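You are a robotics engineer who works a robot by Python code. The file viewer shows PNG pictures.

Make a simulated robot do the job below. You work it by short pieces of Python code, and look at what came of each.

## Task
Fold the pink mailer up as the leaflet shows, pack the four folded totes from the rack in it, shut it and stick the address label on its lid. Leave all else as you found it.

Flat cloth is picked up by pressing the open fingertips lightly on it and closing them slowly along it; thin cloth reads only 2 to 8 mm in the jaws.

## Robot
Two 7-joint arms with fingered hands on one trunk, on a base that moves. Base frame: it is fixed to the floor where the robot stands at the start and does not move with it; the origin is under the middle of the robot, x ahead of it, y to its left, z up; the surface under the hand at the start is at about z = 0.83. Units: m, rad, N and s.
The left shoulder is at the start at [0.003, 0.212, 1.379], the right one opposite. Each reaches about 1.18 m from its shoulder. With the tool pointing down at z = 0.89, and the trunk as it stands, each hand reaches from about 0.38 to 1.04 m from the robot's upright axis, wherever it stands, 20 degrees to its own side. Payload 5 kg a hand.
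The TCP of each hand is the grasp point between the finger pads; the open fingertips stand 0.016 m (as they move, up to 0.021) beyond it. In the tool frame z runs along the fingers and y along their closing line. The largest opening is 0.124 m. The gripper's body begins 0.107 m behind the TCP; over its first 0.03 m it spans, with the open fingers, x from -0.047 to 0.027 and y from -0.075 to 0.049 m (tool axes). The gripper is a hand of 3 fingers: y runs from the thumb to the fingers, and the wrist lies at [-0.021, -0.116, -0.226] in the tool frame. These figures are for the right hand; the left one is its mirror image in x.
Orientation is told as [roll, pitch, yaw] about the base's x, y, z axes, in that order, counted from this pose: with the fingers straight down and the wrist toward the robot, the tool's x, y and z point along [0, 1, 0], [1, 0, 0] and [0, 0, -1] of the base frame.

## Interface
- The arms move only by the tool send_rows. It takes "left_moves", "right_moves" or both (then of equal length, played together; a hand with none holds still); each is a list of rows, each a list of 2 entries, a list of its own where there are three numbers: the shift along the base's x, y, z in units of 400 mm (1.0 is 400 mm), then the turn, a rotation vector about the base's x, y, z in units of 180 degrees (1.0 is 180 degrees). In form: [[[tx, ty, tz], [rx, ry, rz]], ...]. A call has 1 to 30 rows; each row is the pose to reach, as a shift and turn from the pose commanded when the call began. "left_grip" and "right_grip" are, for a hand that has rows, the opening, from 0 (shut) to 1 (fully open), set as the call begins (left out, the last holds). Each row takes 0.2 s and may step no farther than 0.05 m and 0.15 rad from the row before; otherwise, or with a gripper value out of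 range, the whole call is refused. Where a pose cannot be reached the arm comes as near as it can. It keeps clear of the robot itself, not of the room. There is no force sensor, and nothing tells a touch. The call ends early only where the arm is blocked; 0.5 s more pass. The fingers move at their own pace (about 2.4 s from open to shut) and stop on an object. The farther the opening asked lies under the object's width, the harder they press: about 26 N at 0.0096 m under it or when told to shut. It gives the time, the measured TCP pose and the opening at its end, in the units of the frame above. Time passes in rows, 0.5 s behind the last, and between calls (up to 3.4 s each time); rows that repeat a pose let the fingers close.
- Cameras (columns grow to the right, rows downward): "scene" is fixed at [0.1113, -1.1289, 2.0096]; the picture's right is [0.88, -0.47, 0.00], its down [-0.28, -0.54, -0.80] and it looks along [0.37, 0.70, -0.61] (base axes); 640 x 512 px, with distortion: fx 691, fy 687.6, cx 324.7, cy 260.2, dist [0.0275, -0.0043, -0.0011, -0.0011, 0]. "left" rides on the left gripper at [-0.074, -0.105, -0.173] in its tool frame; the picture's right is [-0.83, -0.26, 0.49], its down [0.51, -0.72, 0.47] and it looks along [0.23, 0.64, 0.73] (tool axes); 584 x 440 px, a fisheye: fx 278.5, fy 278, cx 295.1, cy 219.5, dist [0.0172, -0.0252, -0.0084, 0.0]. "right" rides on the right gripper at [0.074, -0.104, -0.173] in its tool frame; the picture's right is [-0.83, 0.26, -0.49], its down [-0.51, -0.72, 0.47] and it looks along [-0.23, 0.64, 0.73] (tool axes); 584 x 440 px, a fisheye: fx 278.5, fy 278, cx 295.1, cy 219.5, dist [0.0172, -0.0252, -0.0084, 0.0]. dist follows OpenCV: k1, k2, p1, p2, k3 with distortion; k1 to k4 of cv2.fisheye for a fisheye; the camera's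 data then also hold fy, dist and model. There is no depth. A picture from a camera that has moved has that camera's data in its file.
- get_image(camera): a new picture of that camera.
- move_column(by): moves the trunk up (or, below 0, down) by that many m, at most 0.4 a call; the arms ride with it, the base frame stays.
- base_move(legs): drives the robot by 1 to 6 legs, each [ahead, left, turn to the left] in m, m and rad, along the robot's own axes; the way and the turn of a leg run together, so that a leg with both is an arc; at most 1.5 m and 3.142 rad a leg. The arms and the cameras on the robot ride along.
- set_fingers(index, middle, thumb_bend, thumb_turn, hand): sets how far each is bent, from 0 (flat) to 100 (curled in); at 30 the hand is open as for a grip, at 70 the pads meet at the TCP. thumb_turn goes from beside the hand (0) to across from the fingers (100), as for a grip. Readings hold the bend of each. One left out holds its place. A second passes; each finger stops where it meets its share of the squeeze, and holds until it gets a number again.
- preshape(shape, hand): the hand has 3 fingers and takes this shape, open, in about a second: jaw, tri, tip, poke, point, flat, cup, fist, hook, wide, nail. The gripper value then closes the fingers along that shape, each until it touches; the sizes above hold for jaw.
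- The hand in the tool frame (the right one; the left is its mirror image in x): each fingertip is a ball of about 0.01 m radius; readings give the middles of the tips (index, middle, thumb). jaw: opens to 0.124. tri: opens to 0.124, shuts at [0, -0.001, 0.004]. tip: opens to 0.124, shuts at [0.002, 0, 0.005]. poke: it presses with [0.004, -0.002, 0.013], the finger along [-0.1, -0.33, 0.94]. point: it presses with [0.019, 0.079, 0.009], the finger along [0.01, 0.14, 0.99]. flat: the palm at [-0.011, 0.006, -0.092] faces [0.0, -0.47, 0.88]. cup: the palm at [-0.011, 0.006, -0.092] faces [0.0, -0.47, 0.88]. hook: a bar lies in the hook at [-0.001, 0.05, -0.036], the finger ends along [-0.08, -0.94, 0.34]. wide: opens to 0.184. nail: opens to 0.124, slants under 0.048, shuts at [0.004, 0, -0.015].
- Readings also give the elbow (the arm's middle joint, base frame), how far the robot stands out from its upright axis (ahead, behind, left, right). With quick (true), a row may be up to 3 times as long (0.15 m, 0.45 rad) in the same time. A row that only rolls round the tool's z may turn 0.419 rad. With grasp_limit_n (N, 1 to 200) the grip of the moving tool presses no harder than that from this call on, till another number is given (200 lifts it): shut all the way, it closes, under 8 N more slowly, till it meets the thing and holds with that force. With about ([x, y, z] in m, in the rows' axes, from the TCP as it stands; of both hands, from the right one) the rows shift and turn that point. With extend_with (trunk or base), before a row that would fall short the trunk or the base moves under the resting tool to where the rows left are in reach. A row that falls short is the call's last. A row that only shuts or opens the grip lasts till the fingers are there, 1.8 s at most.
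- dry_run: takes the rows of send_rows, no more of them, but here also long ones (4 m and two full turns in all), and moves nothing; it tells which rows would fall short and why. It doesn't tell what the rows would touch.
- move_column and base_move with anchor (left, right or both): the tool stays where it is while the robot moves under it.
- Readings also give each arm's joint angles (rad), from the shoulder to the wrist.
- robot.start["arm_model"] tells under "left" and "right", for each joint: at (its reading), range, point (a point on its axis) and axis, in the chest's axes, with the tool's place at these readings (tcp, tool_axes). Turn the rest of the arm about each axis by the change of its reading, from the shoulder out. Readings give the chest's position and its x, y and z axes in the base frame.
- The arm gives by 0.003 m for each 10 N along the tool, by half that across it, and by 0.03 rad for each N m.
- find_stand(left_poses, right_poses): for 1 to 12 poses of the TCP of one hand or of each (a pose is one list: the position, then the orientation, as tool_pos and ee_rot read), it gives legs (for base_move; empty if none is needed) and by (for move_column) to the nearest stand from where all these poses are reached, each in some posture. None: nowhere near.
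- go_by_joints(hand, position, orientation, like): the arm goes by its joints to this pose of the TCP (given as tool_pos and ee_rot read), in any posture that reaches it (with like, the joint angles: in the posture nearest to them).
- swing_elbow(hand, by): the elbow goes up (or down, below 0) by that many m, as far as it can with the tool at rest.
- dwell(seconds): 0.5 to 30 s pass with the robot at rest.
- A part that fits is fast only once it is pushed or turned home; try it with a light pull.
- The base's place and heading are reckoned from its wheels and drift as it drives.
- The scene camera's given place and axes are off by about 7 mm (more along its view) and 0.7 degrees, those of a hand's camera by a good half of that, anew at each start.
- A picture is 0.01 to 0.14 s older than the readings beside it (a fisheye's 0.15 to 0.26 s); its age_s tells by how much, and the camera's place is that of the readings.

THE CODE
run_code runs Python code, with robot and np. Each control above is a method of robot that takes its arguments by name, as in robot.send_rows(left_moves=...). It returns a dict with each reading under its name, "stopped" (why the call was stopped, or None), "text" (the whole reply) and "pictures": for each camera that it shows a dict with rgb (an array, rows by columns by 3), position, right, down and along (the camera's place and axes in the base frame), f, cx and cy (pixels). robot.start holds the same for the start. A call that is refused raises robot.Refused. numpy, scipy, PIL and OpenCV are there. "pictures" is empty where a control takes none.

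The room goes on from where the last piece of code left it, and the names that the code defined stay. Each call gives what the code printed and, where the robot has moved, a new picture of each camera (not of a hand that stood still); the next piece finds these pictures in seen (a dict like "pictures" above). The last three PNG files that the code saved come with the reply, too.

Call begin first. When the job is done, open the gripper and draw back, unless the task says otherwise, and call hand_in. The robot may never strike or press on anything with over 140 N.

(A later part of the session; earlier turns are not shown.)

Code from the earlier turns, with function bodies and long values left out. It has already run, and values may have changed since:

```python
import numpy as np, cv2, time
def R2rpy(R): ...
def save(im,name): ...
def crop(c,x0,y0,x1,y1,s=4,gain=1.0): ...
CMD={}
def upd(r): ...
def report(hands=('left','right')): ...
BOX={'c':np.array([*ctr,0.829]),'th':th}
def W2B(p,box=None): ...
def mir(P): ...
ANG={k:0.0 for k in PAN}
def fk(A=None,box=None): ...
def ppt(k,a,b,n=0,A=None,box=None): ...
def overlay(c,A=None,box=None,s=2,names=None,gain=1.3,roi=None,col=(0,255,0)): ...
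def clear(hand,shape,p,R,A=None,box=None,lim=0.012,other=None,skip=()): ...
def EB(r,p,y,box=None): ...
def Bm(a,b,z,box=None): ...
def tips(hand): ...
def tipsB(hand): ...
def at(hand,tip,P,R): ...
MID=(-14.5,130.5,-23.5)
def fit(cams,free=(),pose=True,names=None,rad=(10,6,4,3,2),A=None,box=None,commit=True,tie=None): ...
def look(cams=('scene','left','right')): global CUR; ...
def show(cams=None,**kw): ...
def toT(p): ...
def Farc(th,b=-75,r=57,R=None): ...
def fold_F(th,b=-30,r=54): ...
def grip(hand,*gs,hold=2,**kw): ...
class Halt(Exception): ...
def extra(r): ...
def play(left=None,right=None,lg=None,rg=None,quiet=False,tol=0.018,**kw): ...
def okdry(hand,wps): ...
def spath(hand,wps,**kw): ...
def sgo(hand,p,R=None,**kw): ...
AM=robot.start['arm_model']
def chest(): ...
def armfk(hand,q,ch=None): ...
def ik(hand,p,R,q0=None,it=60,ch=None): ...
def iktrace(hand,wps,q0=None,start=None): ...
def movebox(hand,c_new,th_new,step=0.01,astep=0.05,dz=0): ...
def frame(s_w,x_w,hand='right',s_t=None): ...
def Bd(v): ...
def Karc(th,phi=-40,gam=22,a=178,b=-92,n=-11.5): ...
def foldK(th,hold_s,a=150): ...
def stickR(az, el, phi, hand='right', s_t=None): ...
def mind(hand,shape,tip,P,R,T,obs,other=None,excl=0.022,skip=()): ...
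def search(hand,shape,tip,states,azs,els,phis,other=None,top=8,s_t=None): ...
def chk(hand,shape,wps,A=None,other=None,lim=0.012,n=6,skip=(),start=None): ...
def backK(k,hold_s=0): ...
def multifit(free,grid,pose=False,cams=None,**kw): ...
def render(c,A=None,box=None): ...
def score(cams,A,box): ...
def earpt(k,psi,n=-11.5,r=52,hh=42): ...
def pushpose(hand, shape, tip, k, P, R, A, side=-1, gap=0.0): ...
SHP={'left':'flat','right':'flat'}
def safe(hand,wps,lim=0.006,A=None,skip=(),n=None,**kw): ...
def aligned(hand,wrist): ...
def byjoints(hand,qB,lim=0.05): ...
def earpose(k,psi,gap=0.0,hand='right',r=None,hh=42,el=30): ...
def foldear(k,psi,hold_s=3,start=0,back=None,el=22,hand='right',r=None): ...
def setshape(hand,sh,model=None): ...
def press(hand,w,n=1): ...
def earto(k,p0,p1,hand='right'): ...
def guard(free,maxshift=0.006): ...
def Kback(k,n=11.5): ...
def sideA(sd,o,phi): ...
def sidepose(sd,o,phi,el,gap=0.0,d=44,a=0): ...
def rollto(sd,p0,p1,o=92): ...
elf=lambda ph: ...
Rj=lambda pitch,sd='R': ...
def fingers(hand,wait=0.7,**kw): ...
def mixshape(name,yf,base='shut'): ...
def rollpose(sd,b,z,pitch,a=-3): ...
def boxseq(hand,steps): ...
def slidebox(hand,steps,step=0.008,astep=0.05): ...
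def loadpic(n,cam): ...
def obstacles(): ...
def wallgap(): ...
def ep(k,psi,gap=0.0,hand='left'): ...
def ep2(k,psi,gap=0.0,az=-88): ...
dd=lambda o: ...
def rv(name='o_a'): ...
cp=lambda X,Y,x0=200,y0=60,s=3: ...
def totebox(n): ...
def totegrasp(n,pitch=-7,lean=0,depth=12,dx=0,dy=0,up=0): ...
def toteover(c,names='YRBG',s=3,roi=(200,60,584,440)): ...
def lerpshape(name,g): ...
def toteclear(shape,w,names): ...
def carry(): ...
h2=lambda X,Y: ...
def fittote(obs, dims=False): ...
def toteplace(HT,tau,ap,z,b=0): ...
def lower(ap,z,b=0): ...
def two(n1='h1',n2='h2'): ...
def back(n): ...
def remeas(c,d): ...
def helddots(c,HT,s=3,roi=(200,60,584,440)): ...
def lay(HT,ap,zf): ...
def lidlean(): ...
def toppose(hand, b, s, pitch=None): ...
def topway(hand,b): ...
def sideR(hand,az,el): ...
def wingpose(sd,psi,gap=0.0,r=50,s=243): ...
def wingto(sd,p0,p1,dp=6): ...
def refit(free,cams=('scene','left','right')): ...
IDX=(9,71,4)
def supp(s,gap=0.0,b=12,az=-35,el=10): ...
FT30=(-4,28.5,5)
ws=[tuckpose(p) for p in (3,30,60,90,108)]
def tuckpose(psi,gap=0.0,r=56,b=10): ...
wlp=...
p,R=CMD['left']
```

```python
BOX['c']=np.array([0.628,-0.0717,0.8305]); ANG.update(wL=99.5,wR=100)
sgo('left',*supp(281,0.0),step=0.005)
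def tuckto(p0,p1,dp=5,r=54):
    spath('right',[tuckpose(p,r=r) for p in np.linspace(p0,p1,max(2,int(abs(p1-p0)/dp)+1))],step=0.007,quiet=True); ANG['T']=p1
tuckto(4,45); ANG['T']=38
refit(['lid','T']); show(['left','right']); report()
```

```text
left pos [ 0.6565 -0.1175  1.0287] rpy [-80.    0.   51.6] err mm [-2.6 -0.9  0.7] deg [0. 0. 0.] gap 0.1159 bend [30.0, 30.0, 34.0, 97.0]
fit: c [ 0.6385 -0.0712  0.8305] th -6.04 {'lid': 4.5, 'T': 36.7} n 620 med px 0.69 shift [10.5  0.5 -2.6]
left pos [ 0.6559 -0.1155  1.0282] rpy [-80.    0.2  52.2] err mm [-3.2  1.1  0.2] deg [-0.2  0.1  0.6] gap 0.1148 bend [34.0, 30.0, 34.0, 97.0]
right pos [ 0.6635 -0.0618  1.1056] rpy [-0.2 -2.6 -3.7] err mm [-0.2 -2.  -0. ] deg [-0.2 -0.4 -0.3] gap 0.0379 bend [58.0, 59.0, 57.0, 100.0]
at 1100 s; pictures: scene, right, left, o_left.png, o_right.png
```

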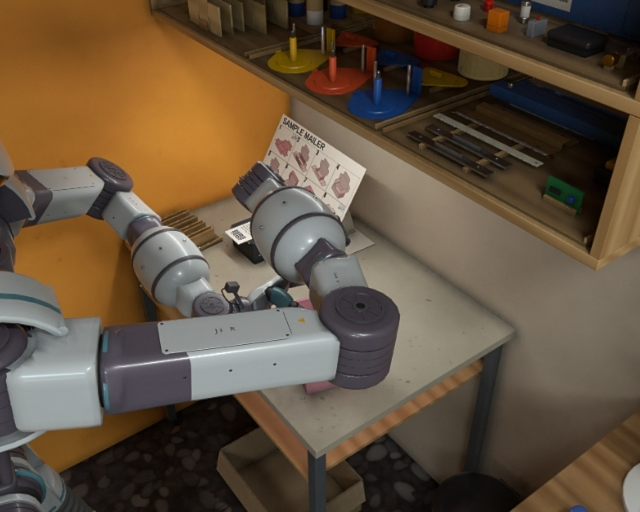

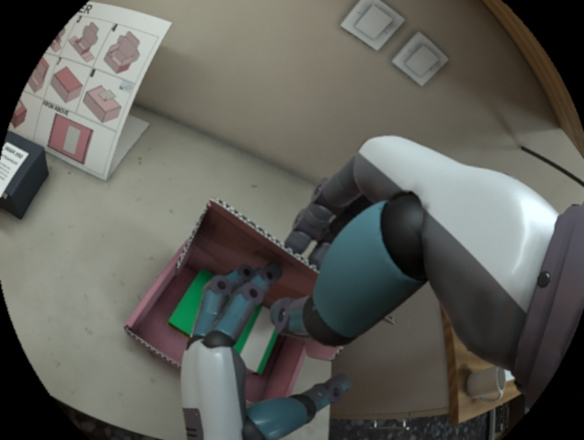

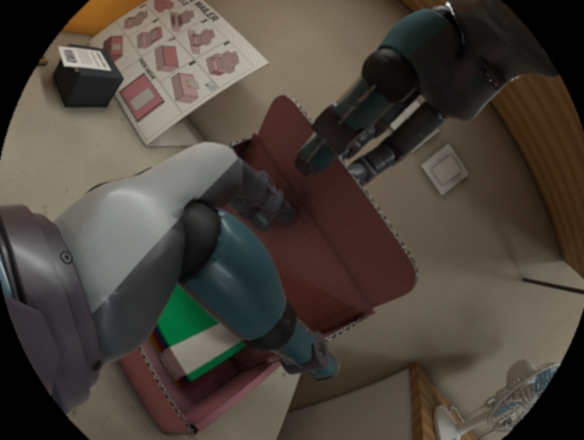

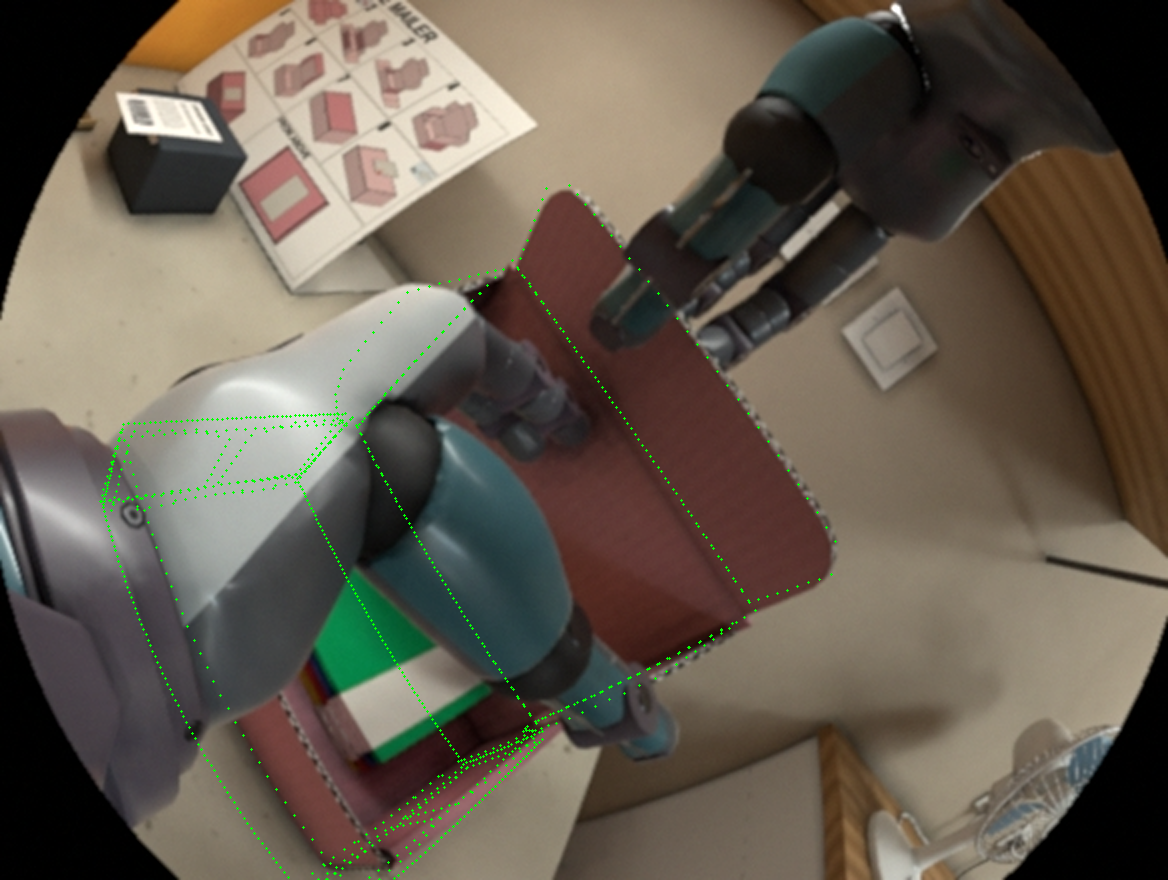

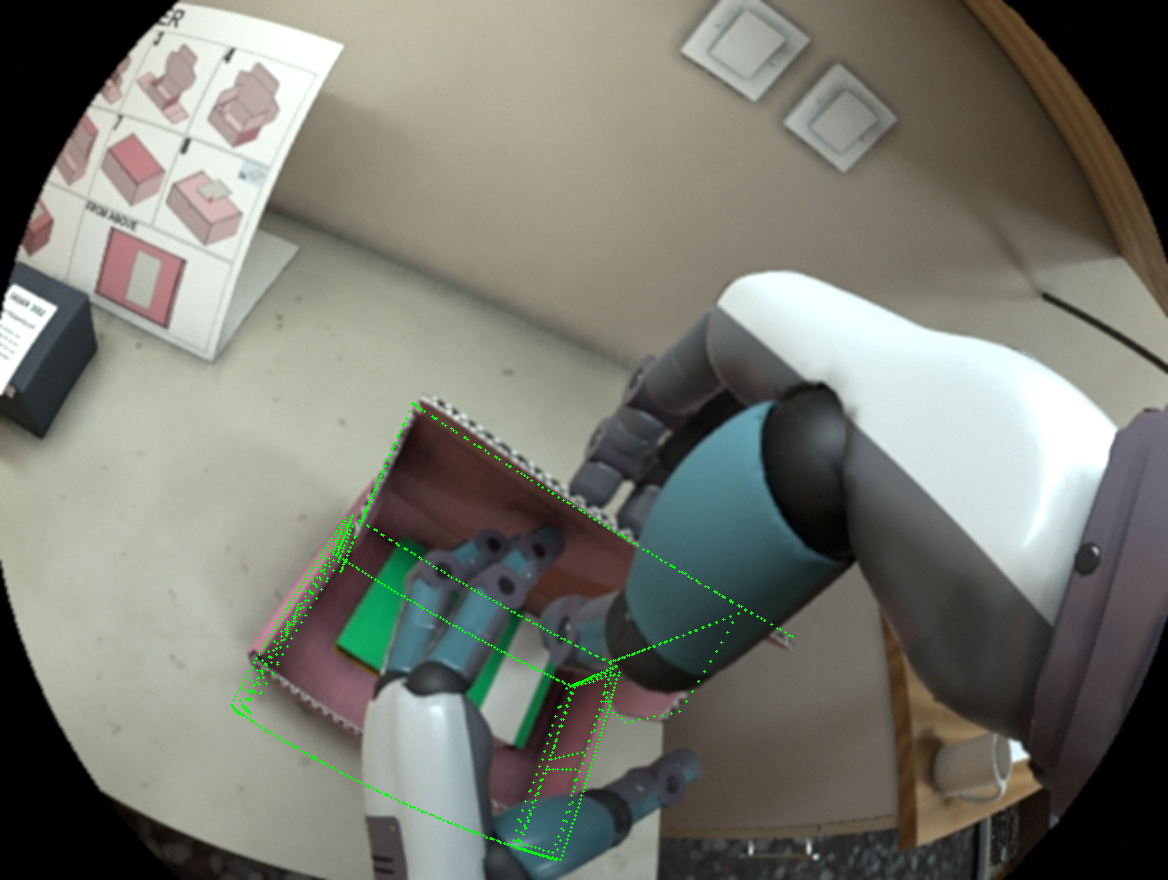

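```python
import io,contextlib
def widefit(free,starts,cams=None,rad=(10,7,5,3,2)):
    res=[]
    for dc,A in starts:
        b=dict(BOX); b['c']=BOX['c']+Bd([dc[0]/1000,dc[1]/1000,0]); b['th']=BOX['th']+np.radians(dc[2])
        s=io.StringIO()
        with contextlib.redirect_stdout(s): a,b=fit(cams or list(CUR.values()),free,A=A,box=b,commit=False,rad=rad)
        t=s.getvalue().strip(); res.append((int(t.split(' n ')[1].split()[0]),t,a,b))
    res.sort(key=lambda r:-r[0])
    for r in res[:5]: print(r[1])
    ANG.update(res[0][2]); BOX.update(res[0][3])
widefit(['lid','T','K'],[((d,0,0),{'lid':l,'T':t,'K':88}) for d in (15,25,35) for l in (10,16,22) for t in (15,28)])
show()
```

```text
fit: c [ 0.6694 -0.0746  0.8305] th -9.44 {'lid': 14.5, 'T': 25.9, 'K': 87.4} n 803 med px 0.54 shift [-3.9  0.3 -3.4]
fit: c [ 0.6693 -0.0745  0.8305] th -9.31 {'lid': 14.7, 'T': 26.4, 'K': 87.2} n 801 med px 0.54 shift [-3.9  0.4 -3.3]
fit: c [ 0.6694 -0.0745  0.8305] th -9.40 {'lid': 14.4, 'T': 25.9, 'K': 87.4} n 798 med px 0.54 shift [-3.9  0.4 -3.4]
fit: c [ 0.6692 -0.0744  0.8305] th -9.15 {'lid': 15.6, 'T': 46.4, 'K': 86.4} n 776 med px 0.53 shift [-4.1  0.5 -3.1]
fit: c [ 0.669  -0.0748  0.8305] th -9.28 {'lid': -11.6, 'T': 34.5, 'K': 104.9} n 775 med px 0.49 shift [ 5.7 -1.  -3.2]
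at 1100 s; pictures: o_scene.png, o_left.png, o_right.png
```

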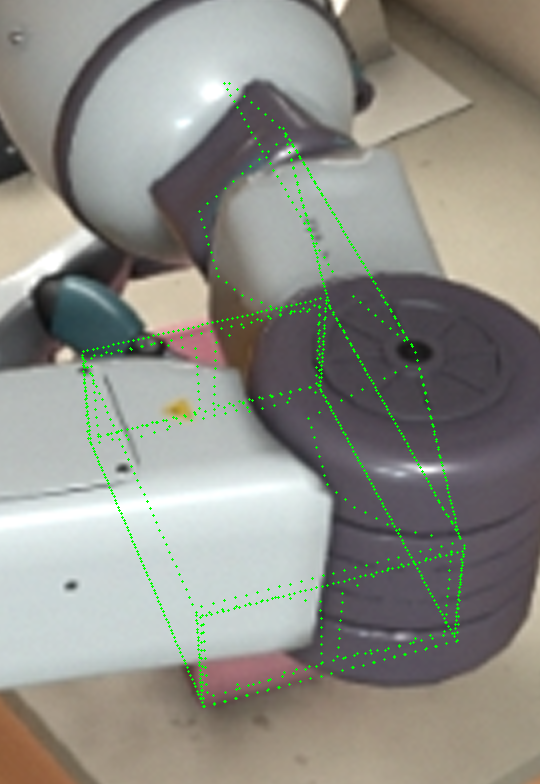

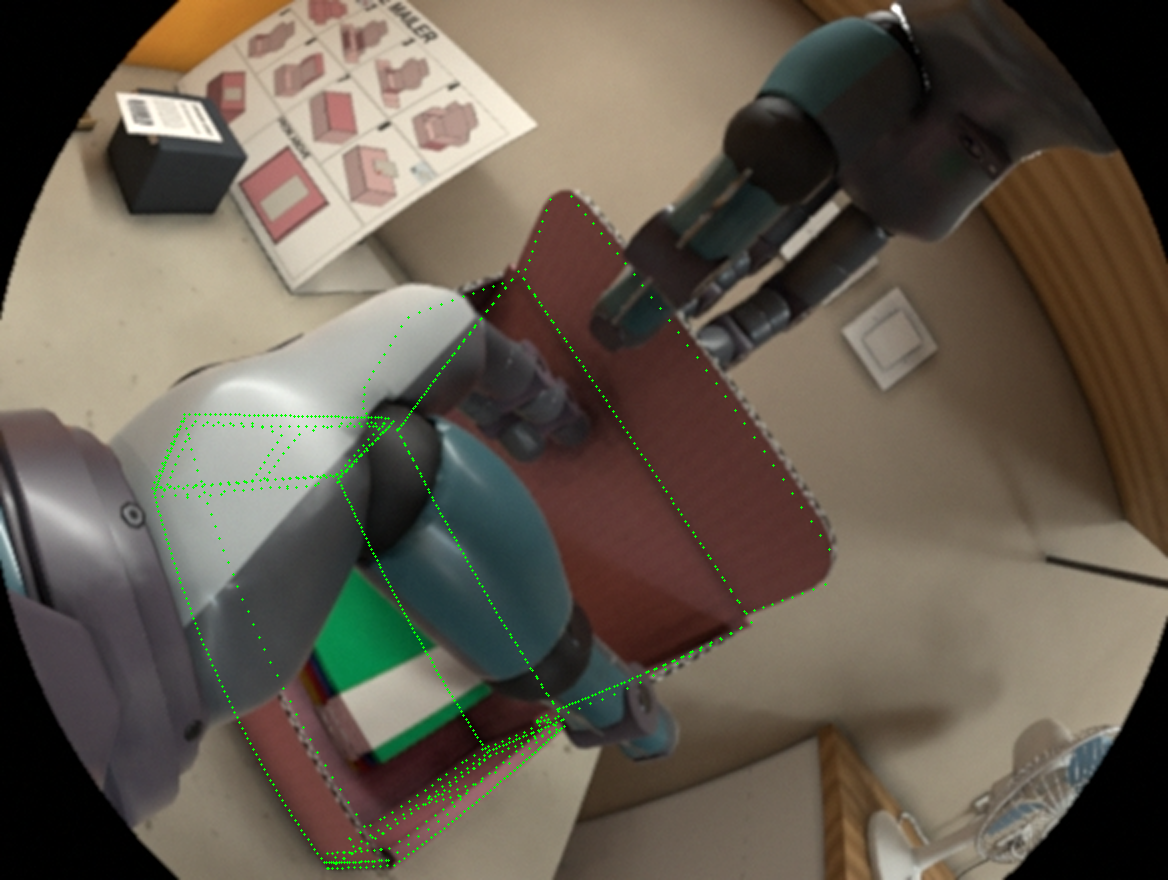

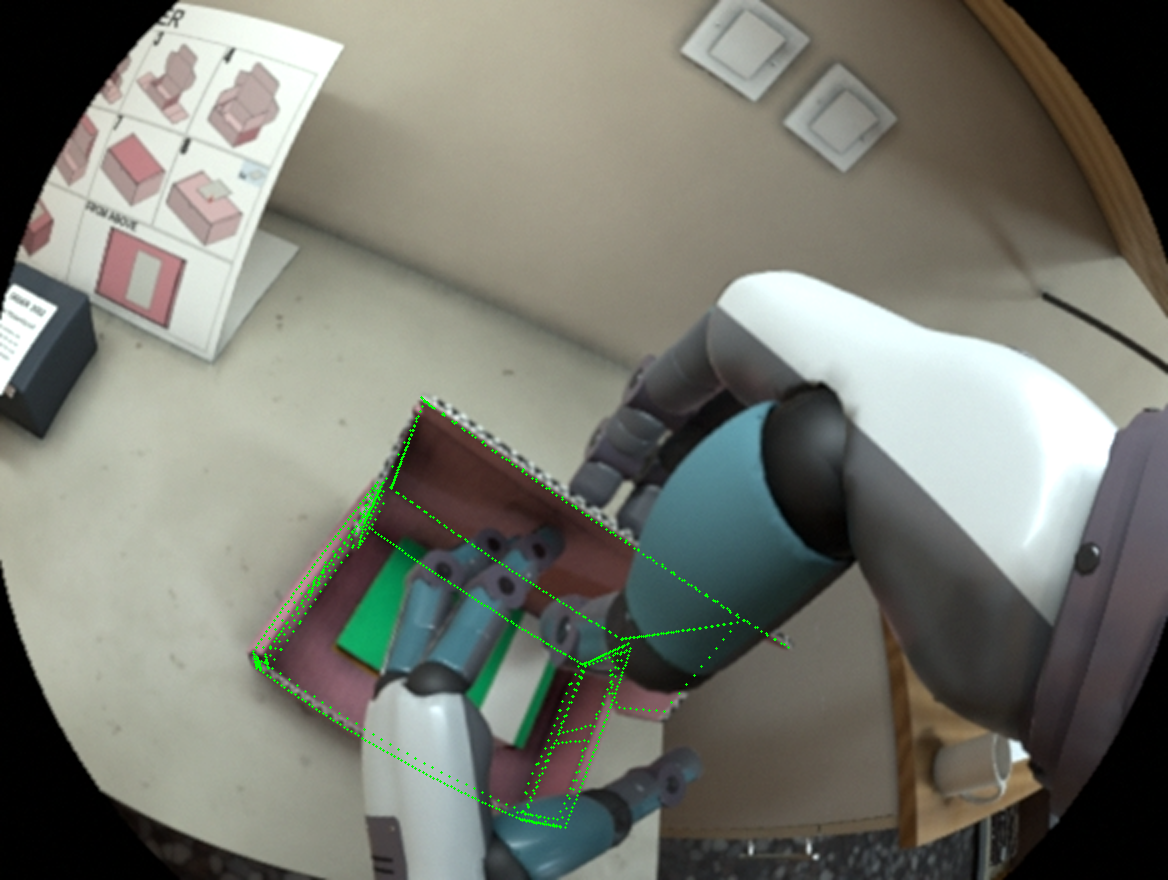

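```python
ANG.update(K=87.5)
print(tipsB('left'),tipsB('right'))
def inpanel(k,P):
    R,t=fk()[k]; return ((np.array(P)-t)@R*1000).round(1)
print(inpanel('lid',tips('left')[:2]),inpanel('T',tips('right')[:2]))
print(W2B(tuckpose(26,r=54)[0]),W2B(CMD['right'][0]))
```

```text
[[  30.7   10.8  204.1]
 [  28.8   19.6  181.1]
 [ -39.2 -108.   197.6]] [[ 21.3  22.7 271.2]
 [ 20.   -1.3 271.1]
 [-36.    9.  271.7]]
[[287.1  10.8  20.7]
 [265.   19.6  27.4]] [[356.2  22.7  -9.8]
 [356.8  -1.3  -8.8]]
[-0.00521721  0.014       0.27233049] [-0.00800766  0.01362986  0.27511815]
at 1100 s; pictures: none, as the robot has not moved
```

```python
look()
for cam in ('left','right'):
    for A in ({'lid':15,'T':26},{'lid':19,'T':20}):
        a,b=fit([CUR[cam]],['lid','T'],A=A,commit=False,rad=(8,6,4,3,2))
        R,t=fk(a,b)['lid']; print('   ',((tips('left')[:2]-t)@R*1000).round(1).tolist())
save(crop(CUR['left'],200,70,440,360,s=4,gain=2.0),'h0'); save(crop(CUR['right'],100,170,420,440,s=4,gain=1.6),'h1')
```

```text
fit: c [ 0.6697 -0.0765  0.8305] th -8.85 {'lid': 15.4, 'T': 24.8} n 236 med px 0.47 shift [ 0.3 -1.9  0.6]
    [[287.5, 12.4, 19.0], [265.5, 21.2, 25.9]]
fit: c [ 0.6696 -0.0764  0.8305] th -8.69 {'lid': 17.3, 'T': 20.1} n 227 med px 0.48 shift [ 0.2 -1.8  0.8]
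    [[288.0, 12.2, 14.3], [266.2, 21.0, 22.0]]
fit: c [ 0.671  -0.0756  0.8305] th -10.54 {'lid': 16.0, 'T': 24.4} n 472 med px 0.67 shift [ 1.6 -1.1 -1.1]
    [[288.1, 12.1, 19.2], [266.1, 20.9, 26.6]]
fit: c [ 0.6715 -0.076   0.8305] th -9.94 {'lid': 16.0, 'T': 24.5} n 468 med px 0.60 shift [ 2.1 -1.4 -0.5]
    [[288.2, 12.1, 19.6], [266.2, 20.9, 26.9]]
at 1102 s; pictures: h0.png, h1.png
```

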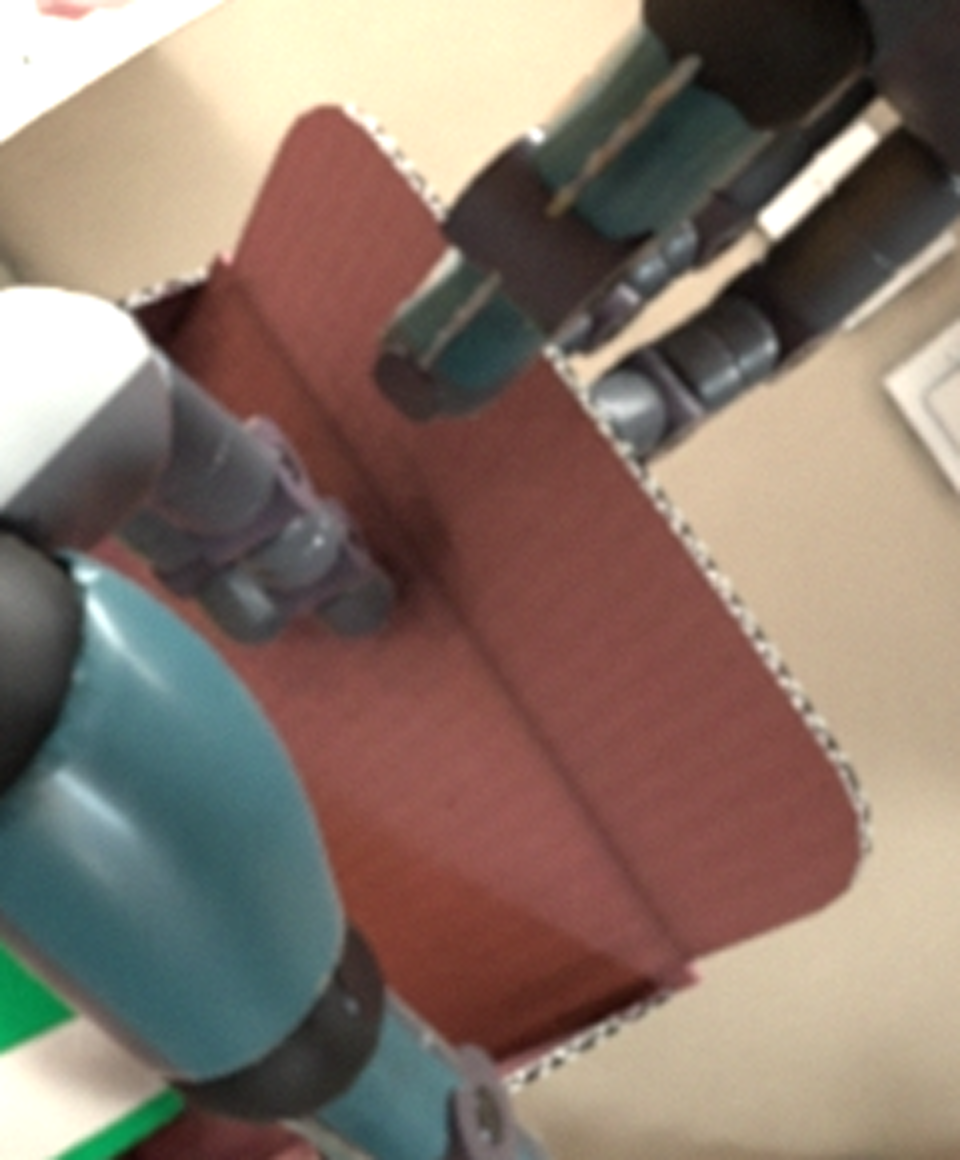

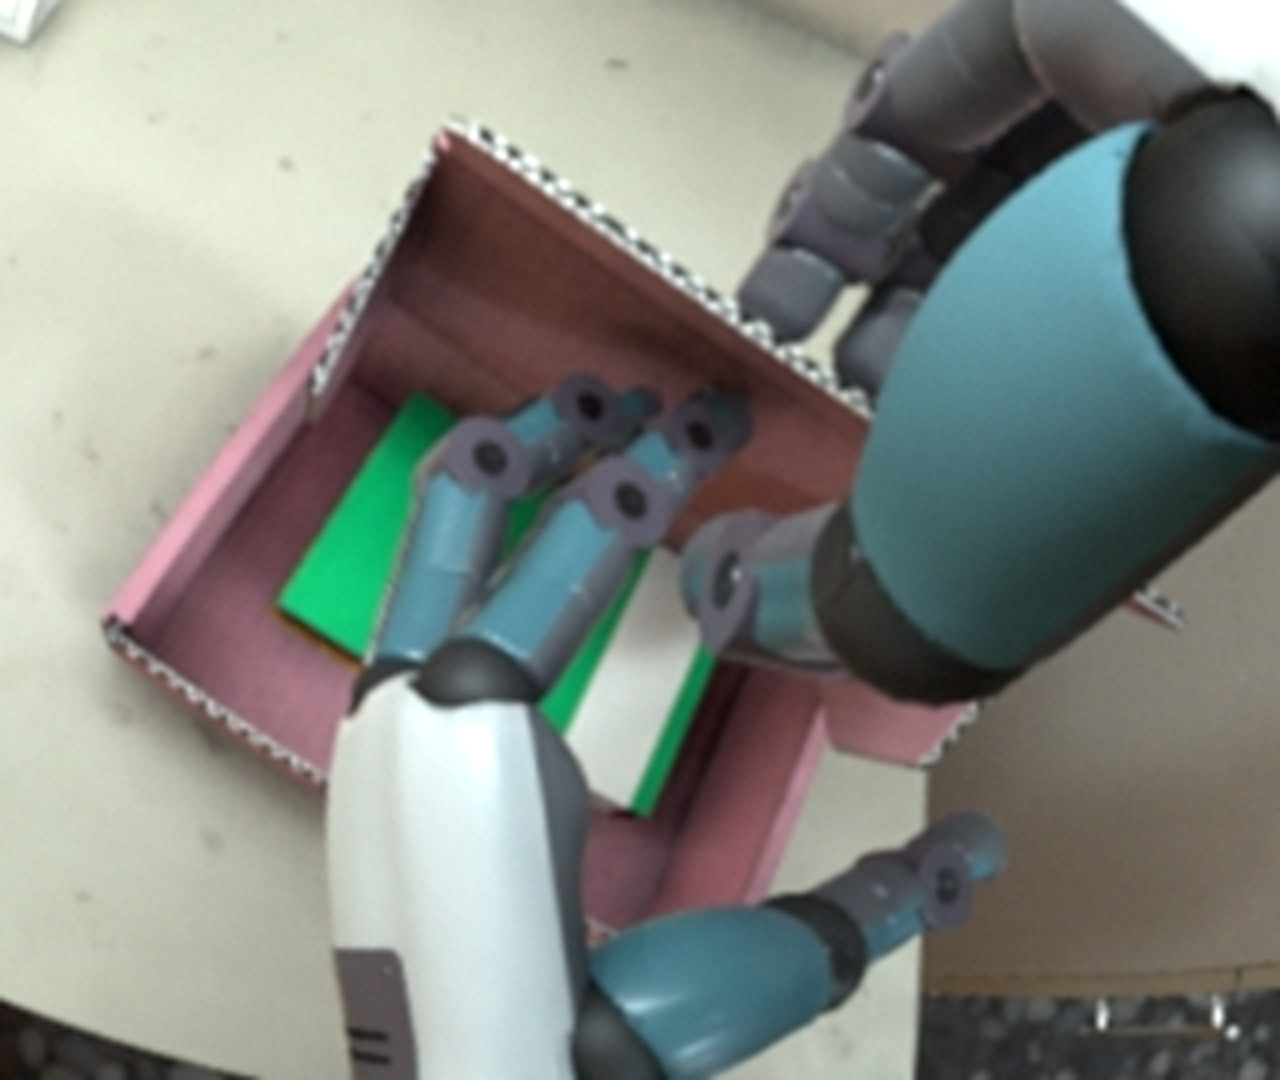

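```python
ANG.update(lid=18,T=20); BOX['c']=np.array([0.670,-0.076,0.8305]); BOX['th']=np.radians(-9.3)
p,R=CMD['right']
spath('right',[(p+Bd([0.022,0,0.012]),R),(p+Bd([0.036,0,0.022]),R),(p+Bd([0.036,0,0.055]),R)],step=0.008)
p,R=CMD['left']
spath('left',[(p+Bd([-0.055,0.02,-0.005]),R)],step=0.012)
look(); widefit(['lid','T','K'],[((0,0,0),{'lid':l,'T':t,'K':87}) for l in (3,8,13) for t in (5,12)]); show(['left','right'])
```

```text
right pos [ 0.6984 -0.0669  1.1608] rpy [-0.1 -2.3 -3.5] err mm [-0.8 -1.3  0.2] deg [-0.1 -0.2 -0.1] gap 0.0383 bend [59.0, 58.0, 58.0, 100.0]
left pos [ 0.6079 -0.088   1.0235] rpy [-80.    0.1  51.6] err mm [-0.1  0.   0.5] deg [-0.1  0.  -0. ] gap 0.1149 bend [31.0, 30.0, 34.0, 97.0]
fit: c [ 0.6633 -0.074   0.8305] th -5.42 {'lid': 5.5, 'T': 7.5, 'K': 88.3} n 1380 med px 0.43 shift [-6.7  2.   3.9]
fit: c [ 0.6633 -0.074   0.8305] th -5.41 {'lid': 5.5, 'T': 7.5, 'K': 88.4} n 1379 med px 0.43 shift [-6.7  2.   3.9]
fit: c [ 0.6633 -0.074   0.8305] th -5.40 {'lid': 5.4, 'T': 7.7, 'K': 88.4} n 1376 med px 0.43 shift [-6.7  2.   3.9]
fit: c [ 0.6633 -0.074   0.8305] th -5.40 {'lid': 5.4, 'T': 7.8, 'K': 88.4} n 1376 med px 0.43 shift [-6.7  2.   3.9]
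fit: c [ 0.6633 -0.074   0.8305] th -5.42 {'lid': 5.4, 'T': 7.9, 'K': 88.4} n 1376 med px 0.43 shift [-6.7  2.   3.9]
at 1109 s; pictures: scene, right, left, o_left.png, o_right.png
```

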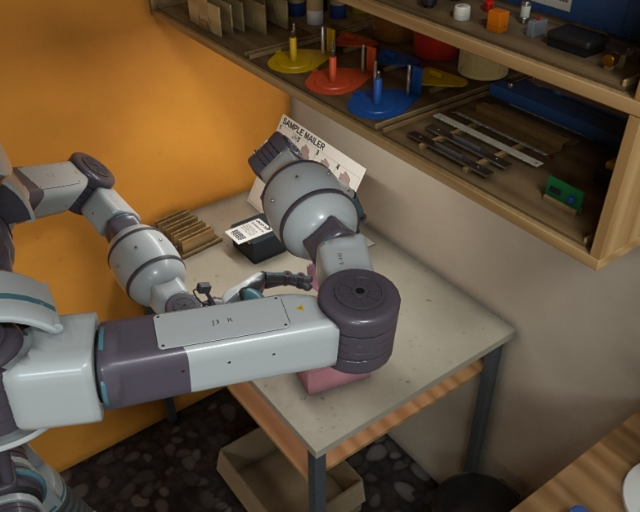

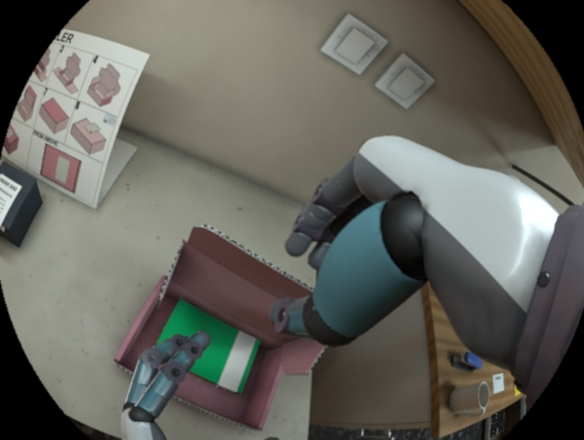

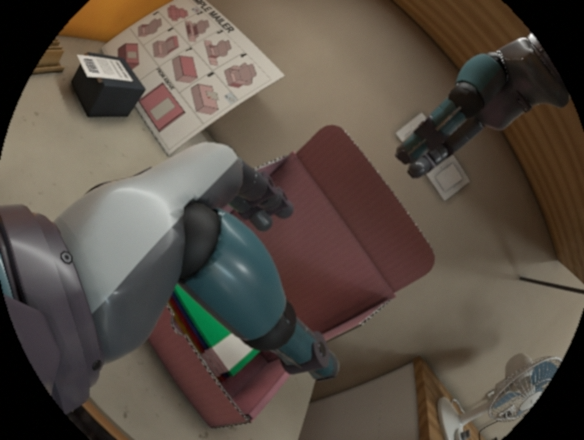

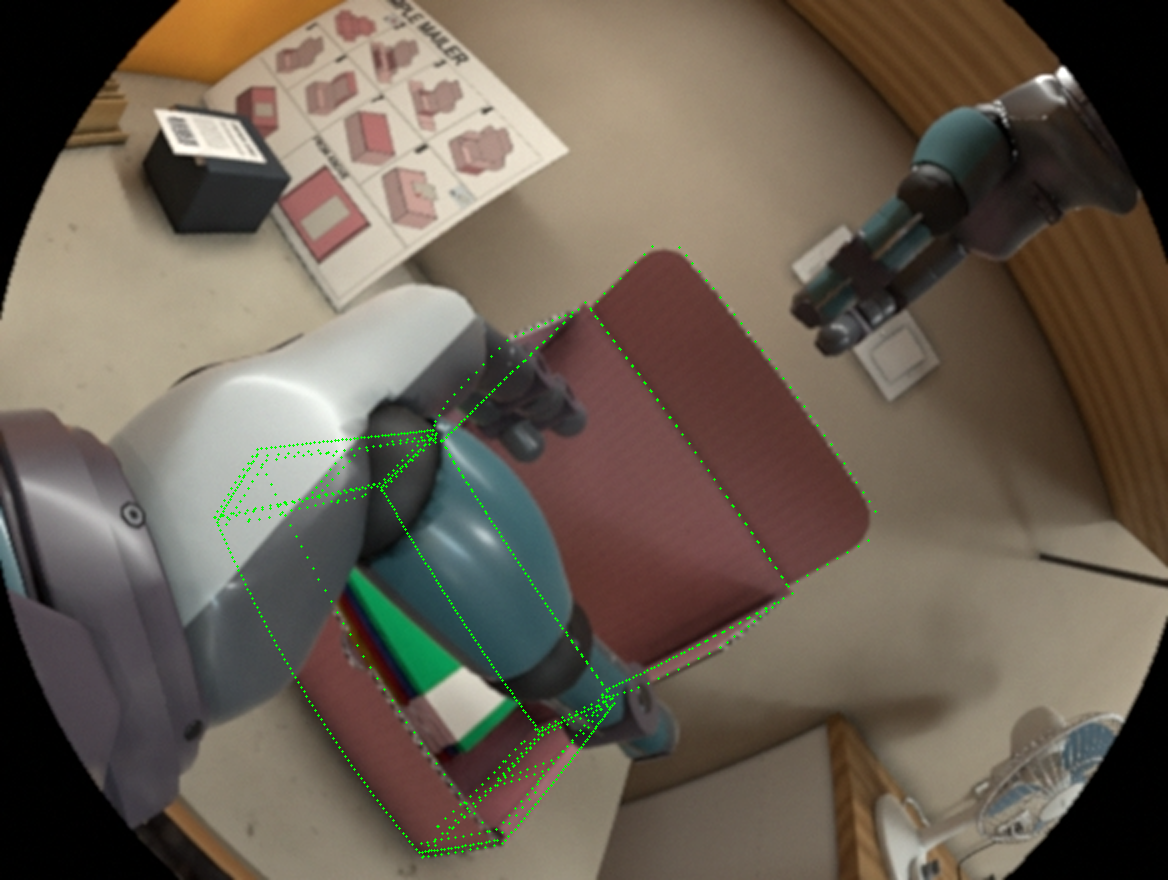

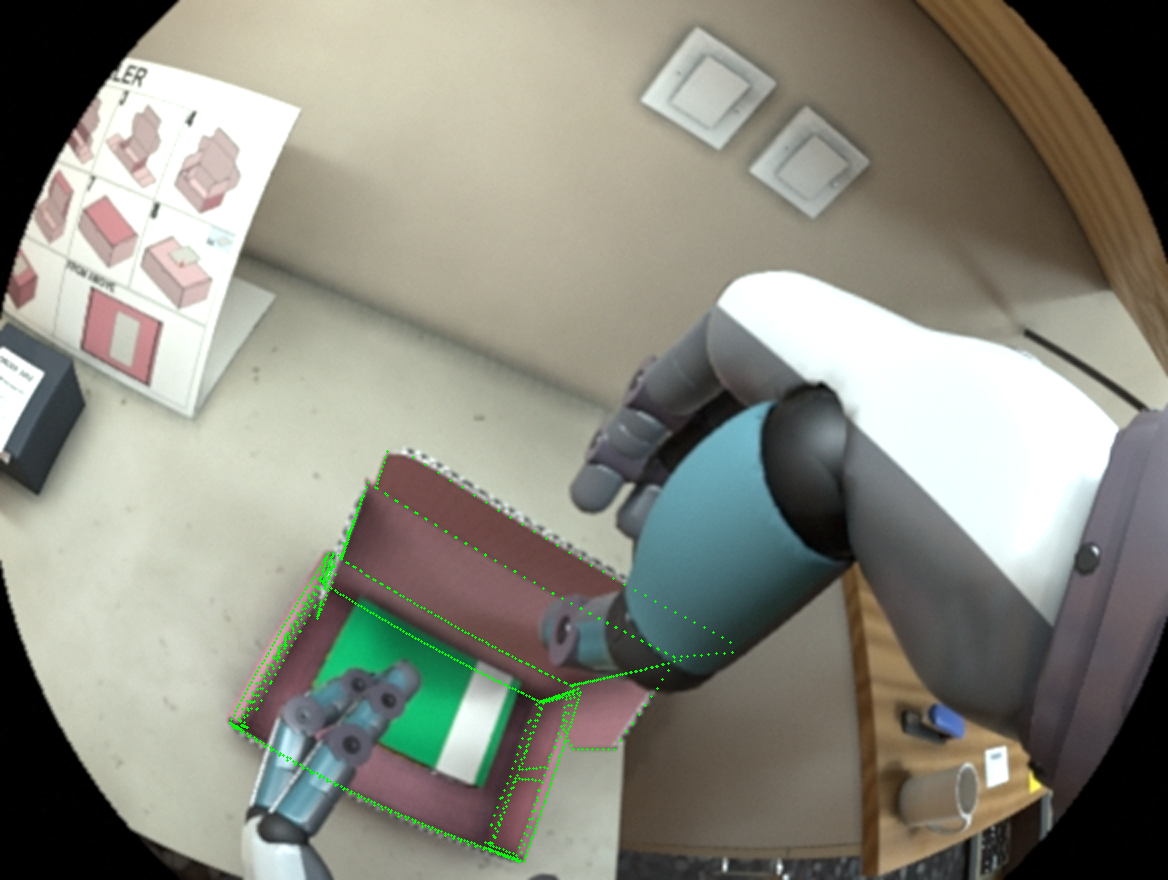

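```python
import glob
look()
for k in CUR: save(cv2.resize(np.clip(CUR[k]['rgb']*1.25,0,255).astype(np.uint8),None,fx=2,fy=2,interpolation=cv2.INTER_CUBIC),'raw_'+k)
```

```text
at 1111 s; pictures: raw_scene.png, raw_left.png, raw_right.png
```

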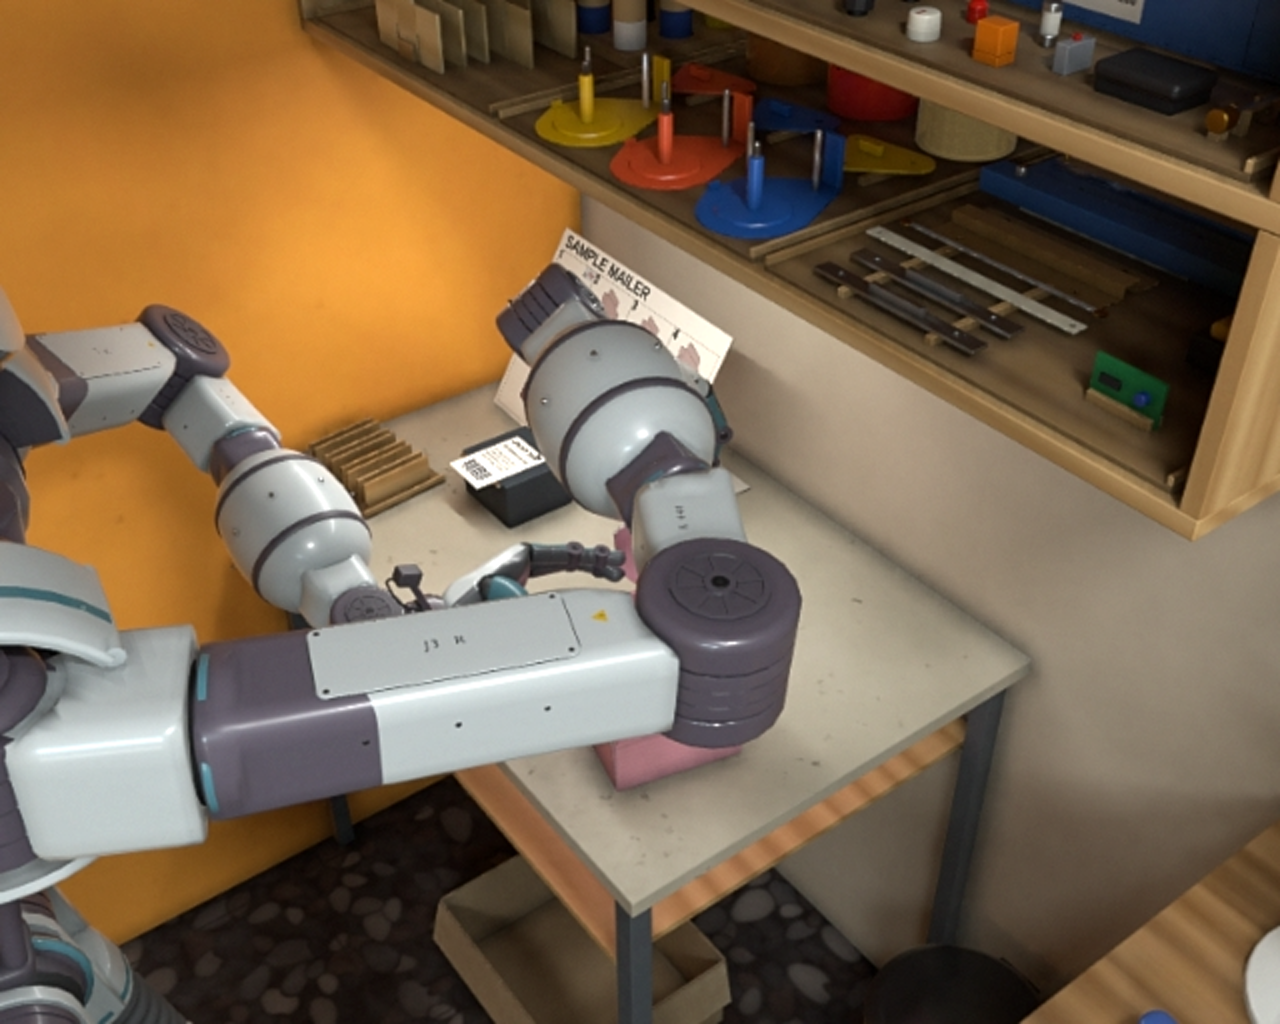

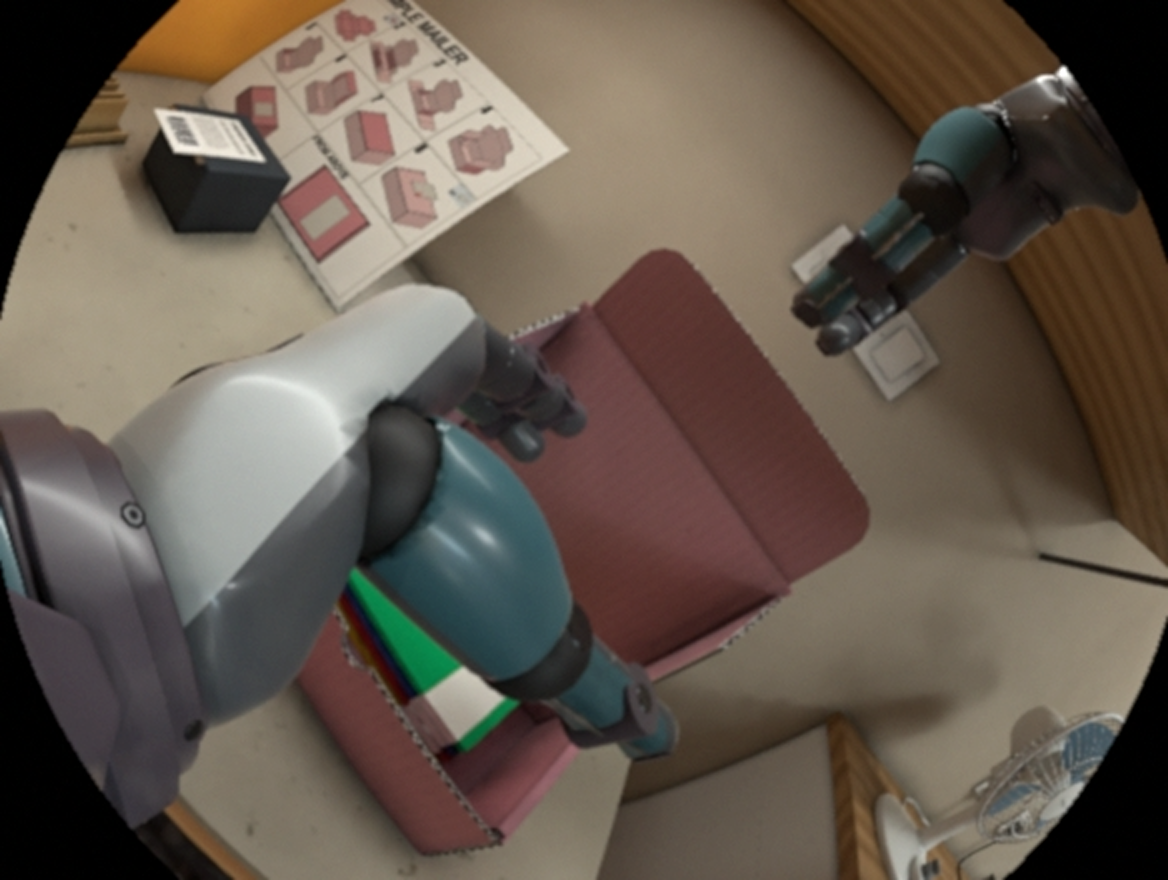

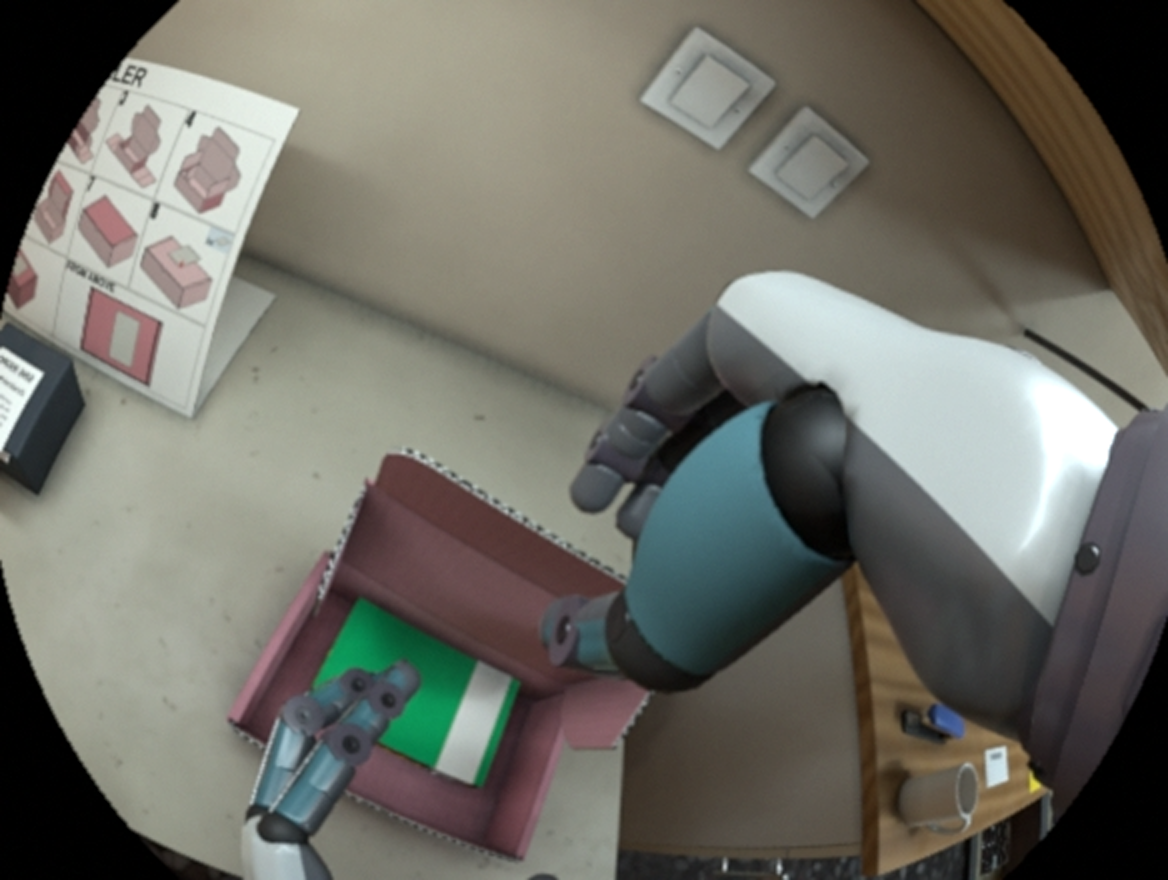

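```python
print(AM['right']['range'])
for az,el in [(90,15),(92,20),(95,15),(90,25)]:
    R=stickR(az,el,-90,'right')
    P=Bm(76.5+1.5+11.5,-35,42)
    p,R=at('right',MID,P,R)
    print(az,el,p.round(3),np.degrees(R2rpy(R)).round(1),clear('right','flat',p,R,lim=0.02))
    for nm_,t in (('idx',(16,119,-30)),('mid',MID),('kn',(-15,48,-100)),('th',(52,69,-58)),('wr',(-21,-116,-226)),('cam',(80,-125,-196))):
        print('   ',nm_,(W2B(p+R@np.array(t)/1000)*1000).round(0))
    q,e,pts=ik('right',p,R); print('  ik',q.round(2),round(e,4),pts[3].round(2),pts[5].round(2))
```

```text
[[-1.15192, 2.96706], [-0.40143, 2.56563], [-2.56563, 2.56563], [0.03491, 2.51327], [-2.86234, 2.86234], [-2.00713, 2.00713], [-3.00197, 3.00197]]
90 15 [ 0.639 -0.184  0.908] [80.  11.3 42.5] {'K': (-2.6, 'index'), 'lid': (-10.8, 'thumb'), 'eKR': (2.9, 'middle'), 'wR': (-10.7, 'thumb'), 'oR': (4.4, 'middle'), 'sR': (8.8, 'index'), 'iR': (7.6, 'middle')}
    idx [ 87. -40.  75.]
    mid [ 89. -35.  42.]
    kn [  93. -144.   71.]
    th [ 75. -84. 124.]
    wr [  80. -345.  118.]
    cam [  52. -306.  212.]
  ik [ 0.87  0.51 -1.06  1.15  2.31 -1.12 -0.09] 0.0 [ 0.33 -0.61  1.07] [ 0.71 -0.42  0.95]
92 20 [ 0.642 -0.184  0.914] [76.6 14.9 43.7] {'K': (-2.5, 'index'), 'lid': (-11.1, 'thumb'), 'eKR': (5.7, 'middle'), 'wR': (-12.5, 'thumb'), 'oR': (7.3, 'middle'), 'sR': (10.3, 'middle'), 'iR': (10.0, 'middle')}
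    idx [ 87. -37.  75.]
    mid [ 89. -35.  42.]
    kn [  97. -141.   80.]
    th [ 77. -78. 128.]
    wr [  91. -337.  145.]
    cam [  61. -291.  235.]
  ik [ 0.92  0.52 -1.1   1.17  2.25 -1.13 -0.01] 0.0 [ 0.34 -0.62  1.09] [ 0.72 -0.42  0.97]
95 15 [ 0.645 -0.193  0.908] [80.  11.3 47.5] {'K': (-2.2, 'index'), 'lid': (-10.2, 'thumb'), 'eKR': (9.8, 'middle'), 'wR': (-10.2, 'thumb'), 'oR': (11.6, 'middle'), 'sR': (13.2, 'index'), 'iR': (13.2, 'index')}
    idx [ 87. -40.  75.]
    mid [ 89. -35.  42.]
    kn [ 102. -143.   71.]
    th [ 79. -86. 124.]
    wr [ 107. -344.  118.]
    cam [  75. -308.  212.]
  ik [ 0.92  0.47 -1.07  1.04  2.32 -1.25 -0.14] 0.0 [ 0.35 -0.6   1.08] [ 0.74 -0.43  0.95]
90 25 [ 0.64  -0.176  0.921] [73.  18.6 40.7] {'K': (-2.6, 'index'), 'lid': (-10.5, 'thumb'), 'eKR': (4.2, 'middle'), 'wR': (-11.1, 'thumb'), 'oR': (5.6, 'middle'), 'sR': (7.4, 'middle'), 'iR': (7.4, 'middle')}
    idx [ 87. -34.  75.]
    mid [ 89. -35.  42.]
    kn [  93. -137.   89.]
    th [ 75. -69. 131.]
    wr [  80. -327.  171.]
    cam [  52. -272.  257.]
  ik [ 0.95  0.56 -1.14  1.26  2.17 -1.05  0.12] 0.0 [ 0.34 -0.63  1.1 ] [ 0.71 -0.41  1.  ]
at 1111 s; pictures: none, as the robot has not moved
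```

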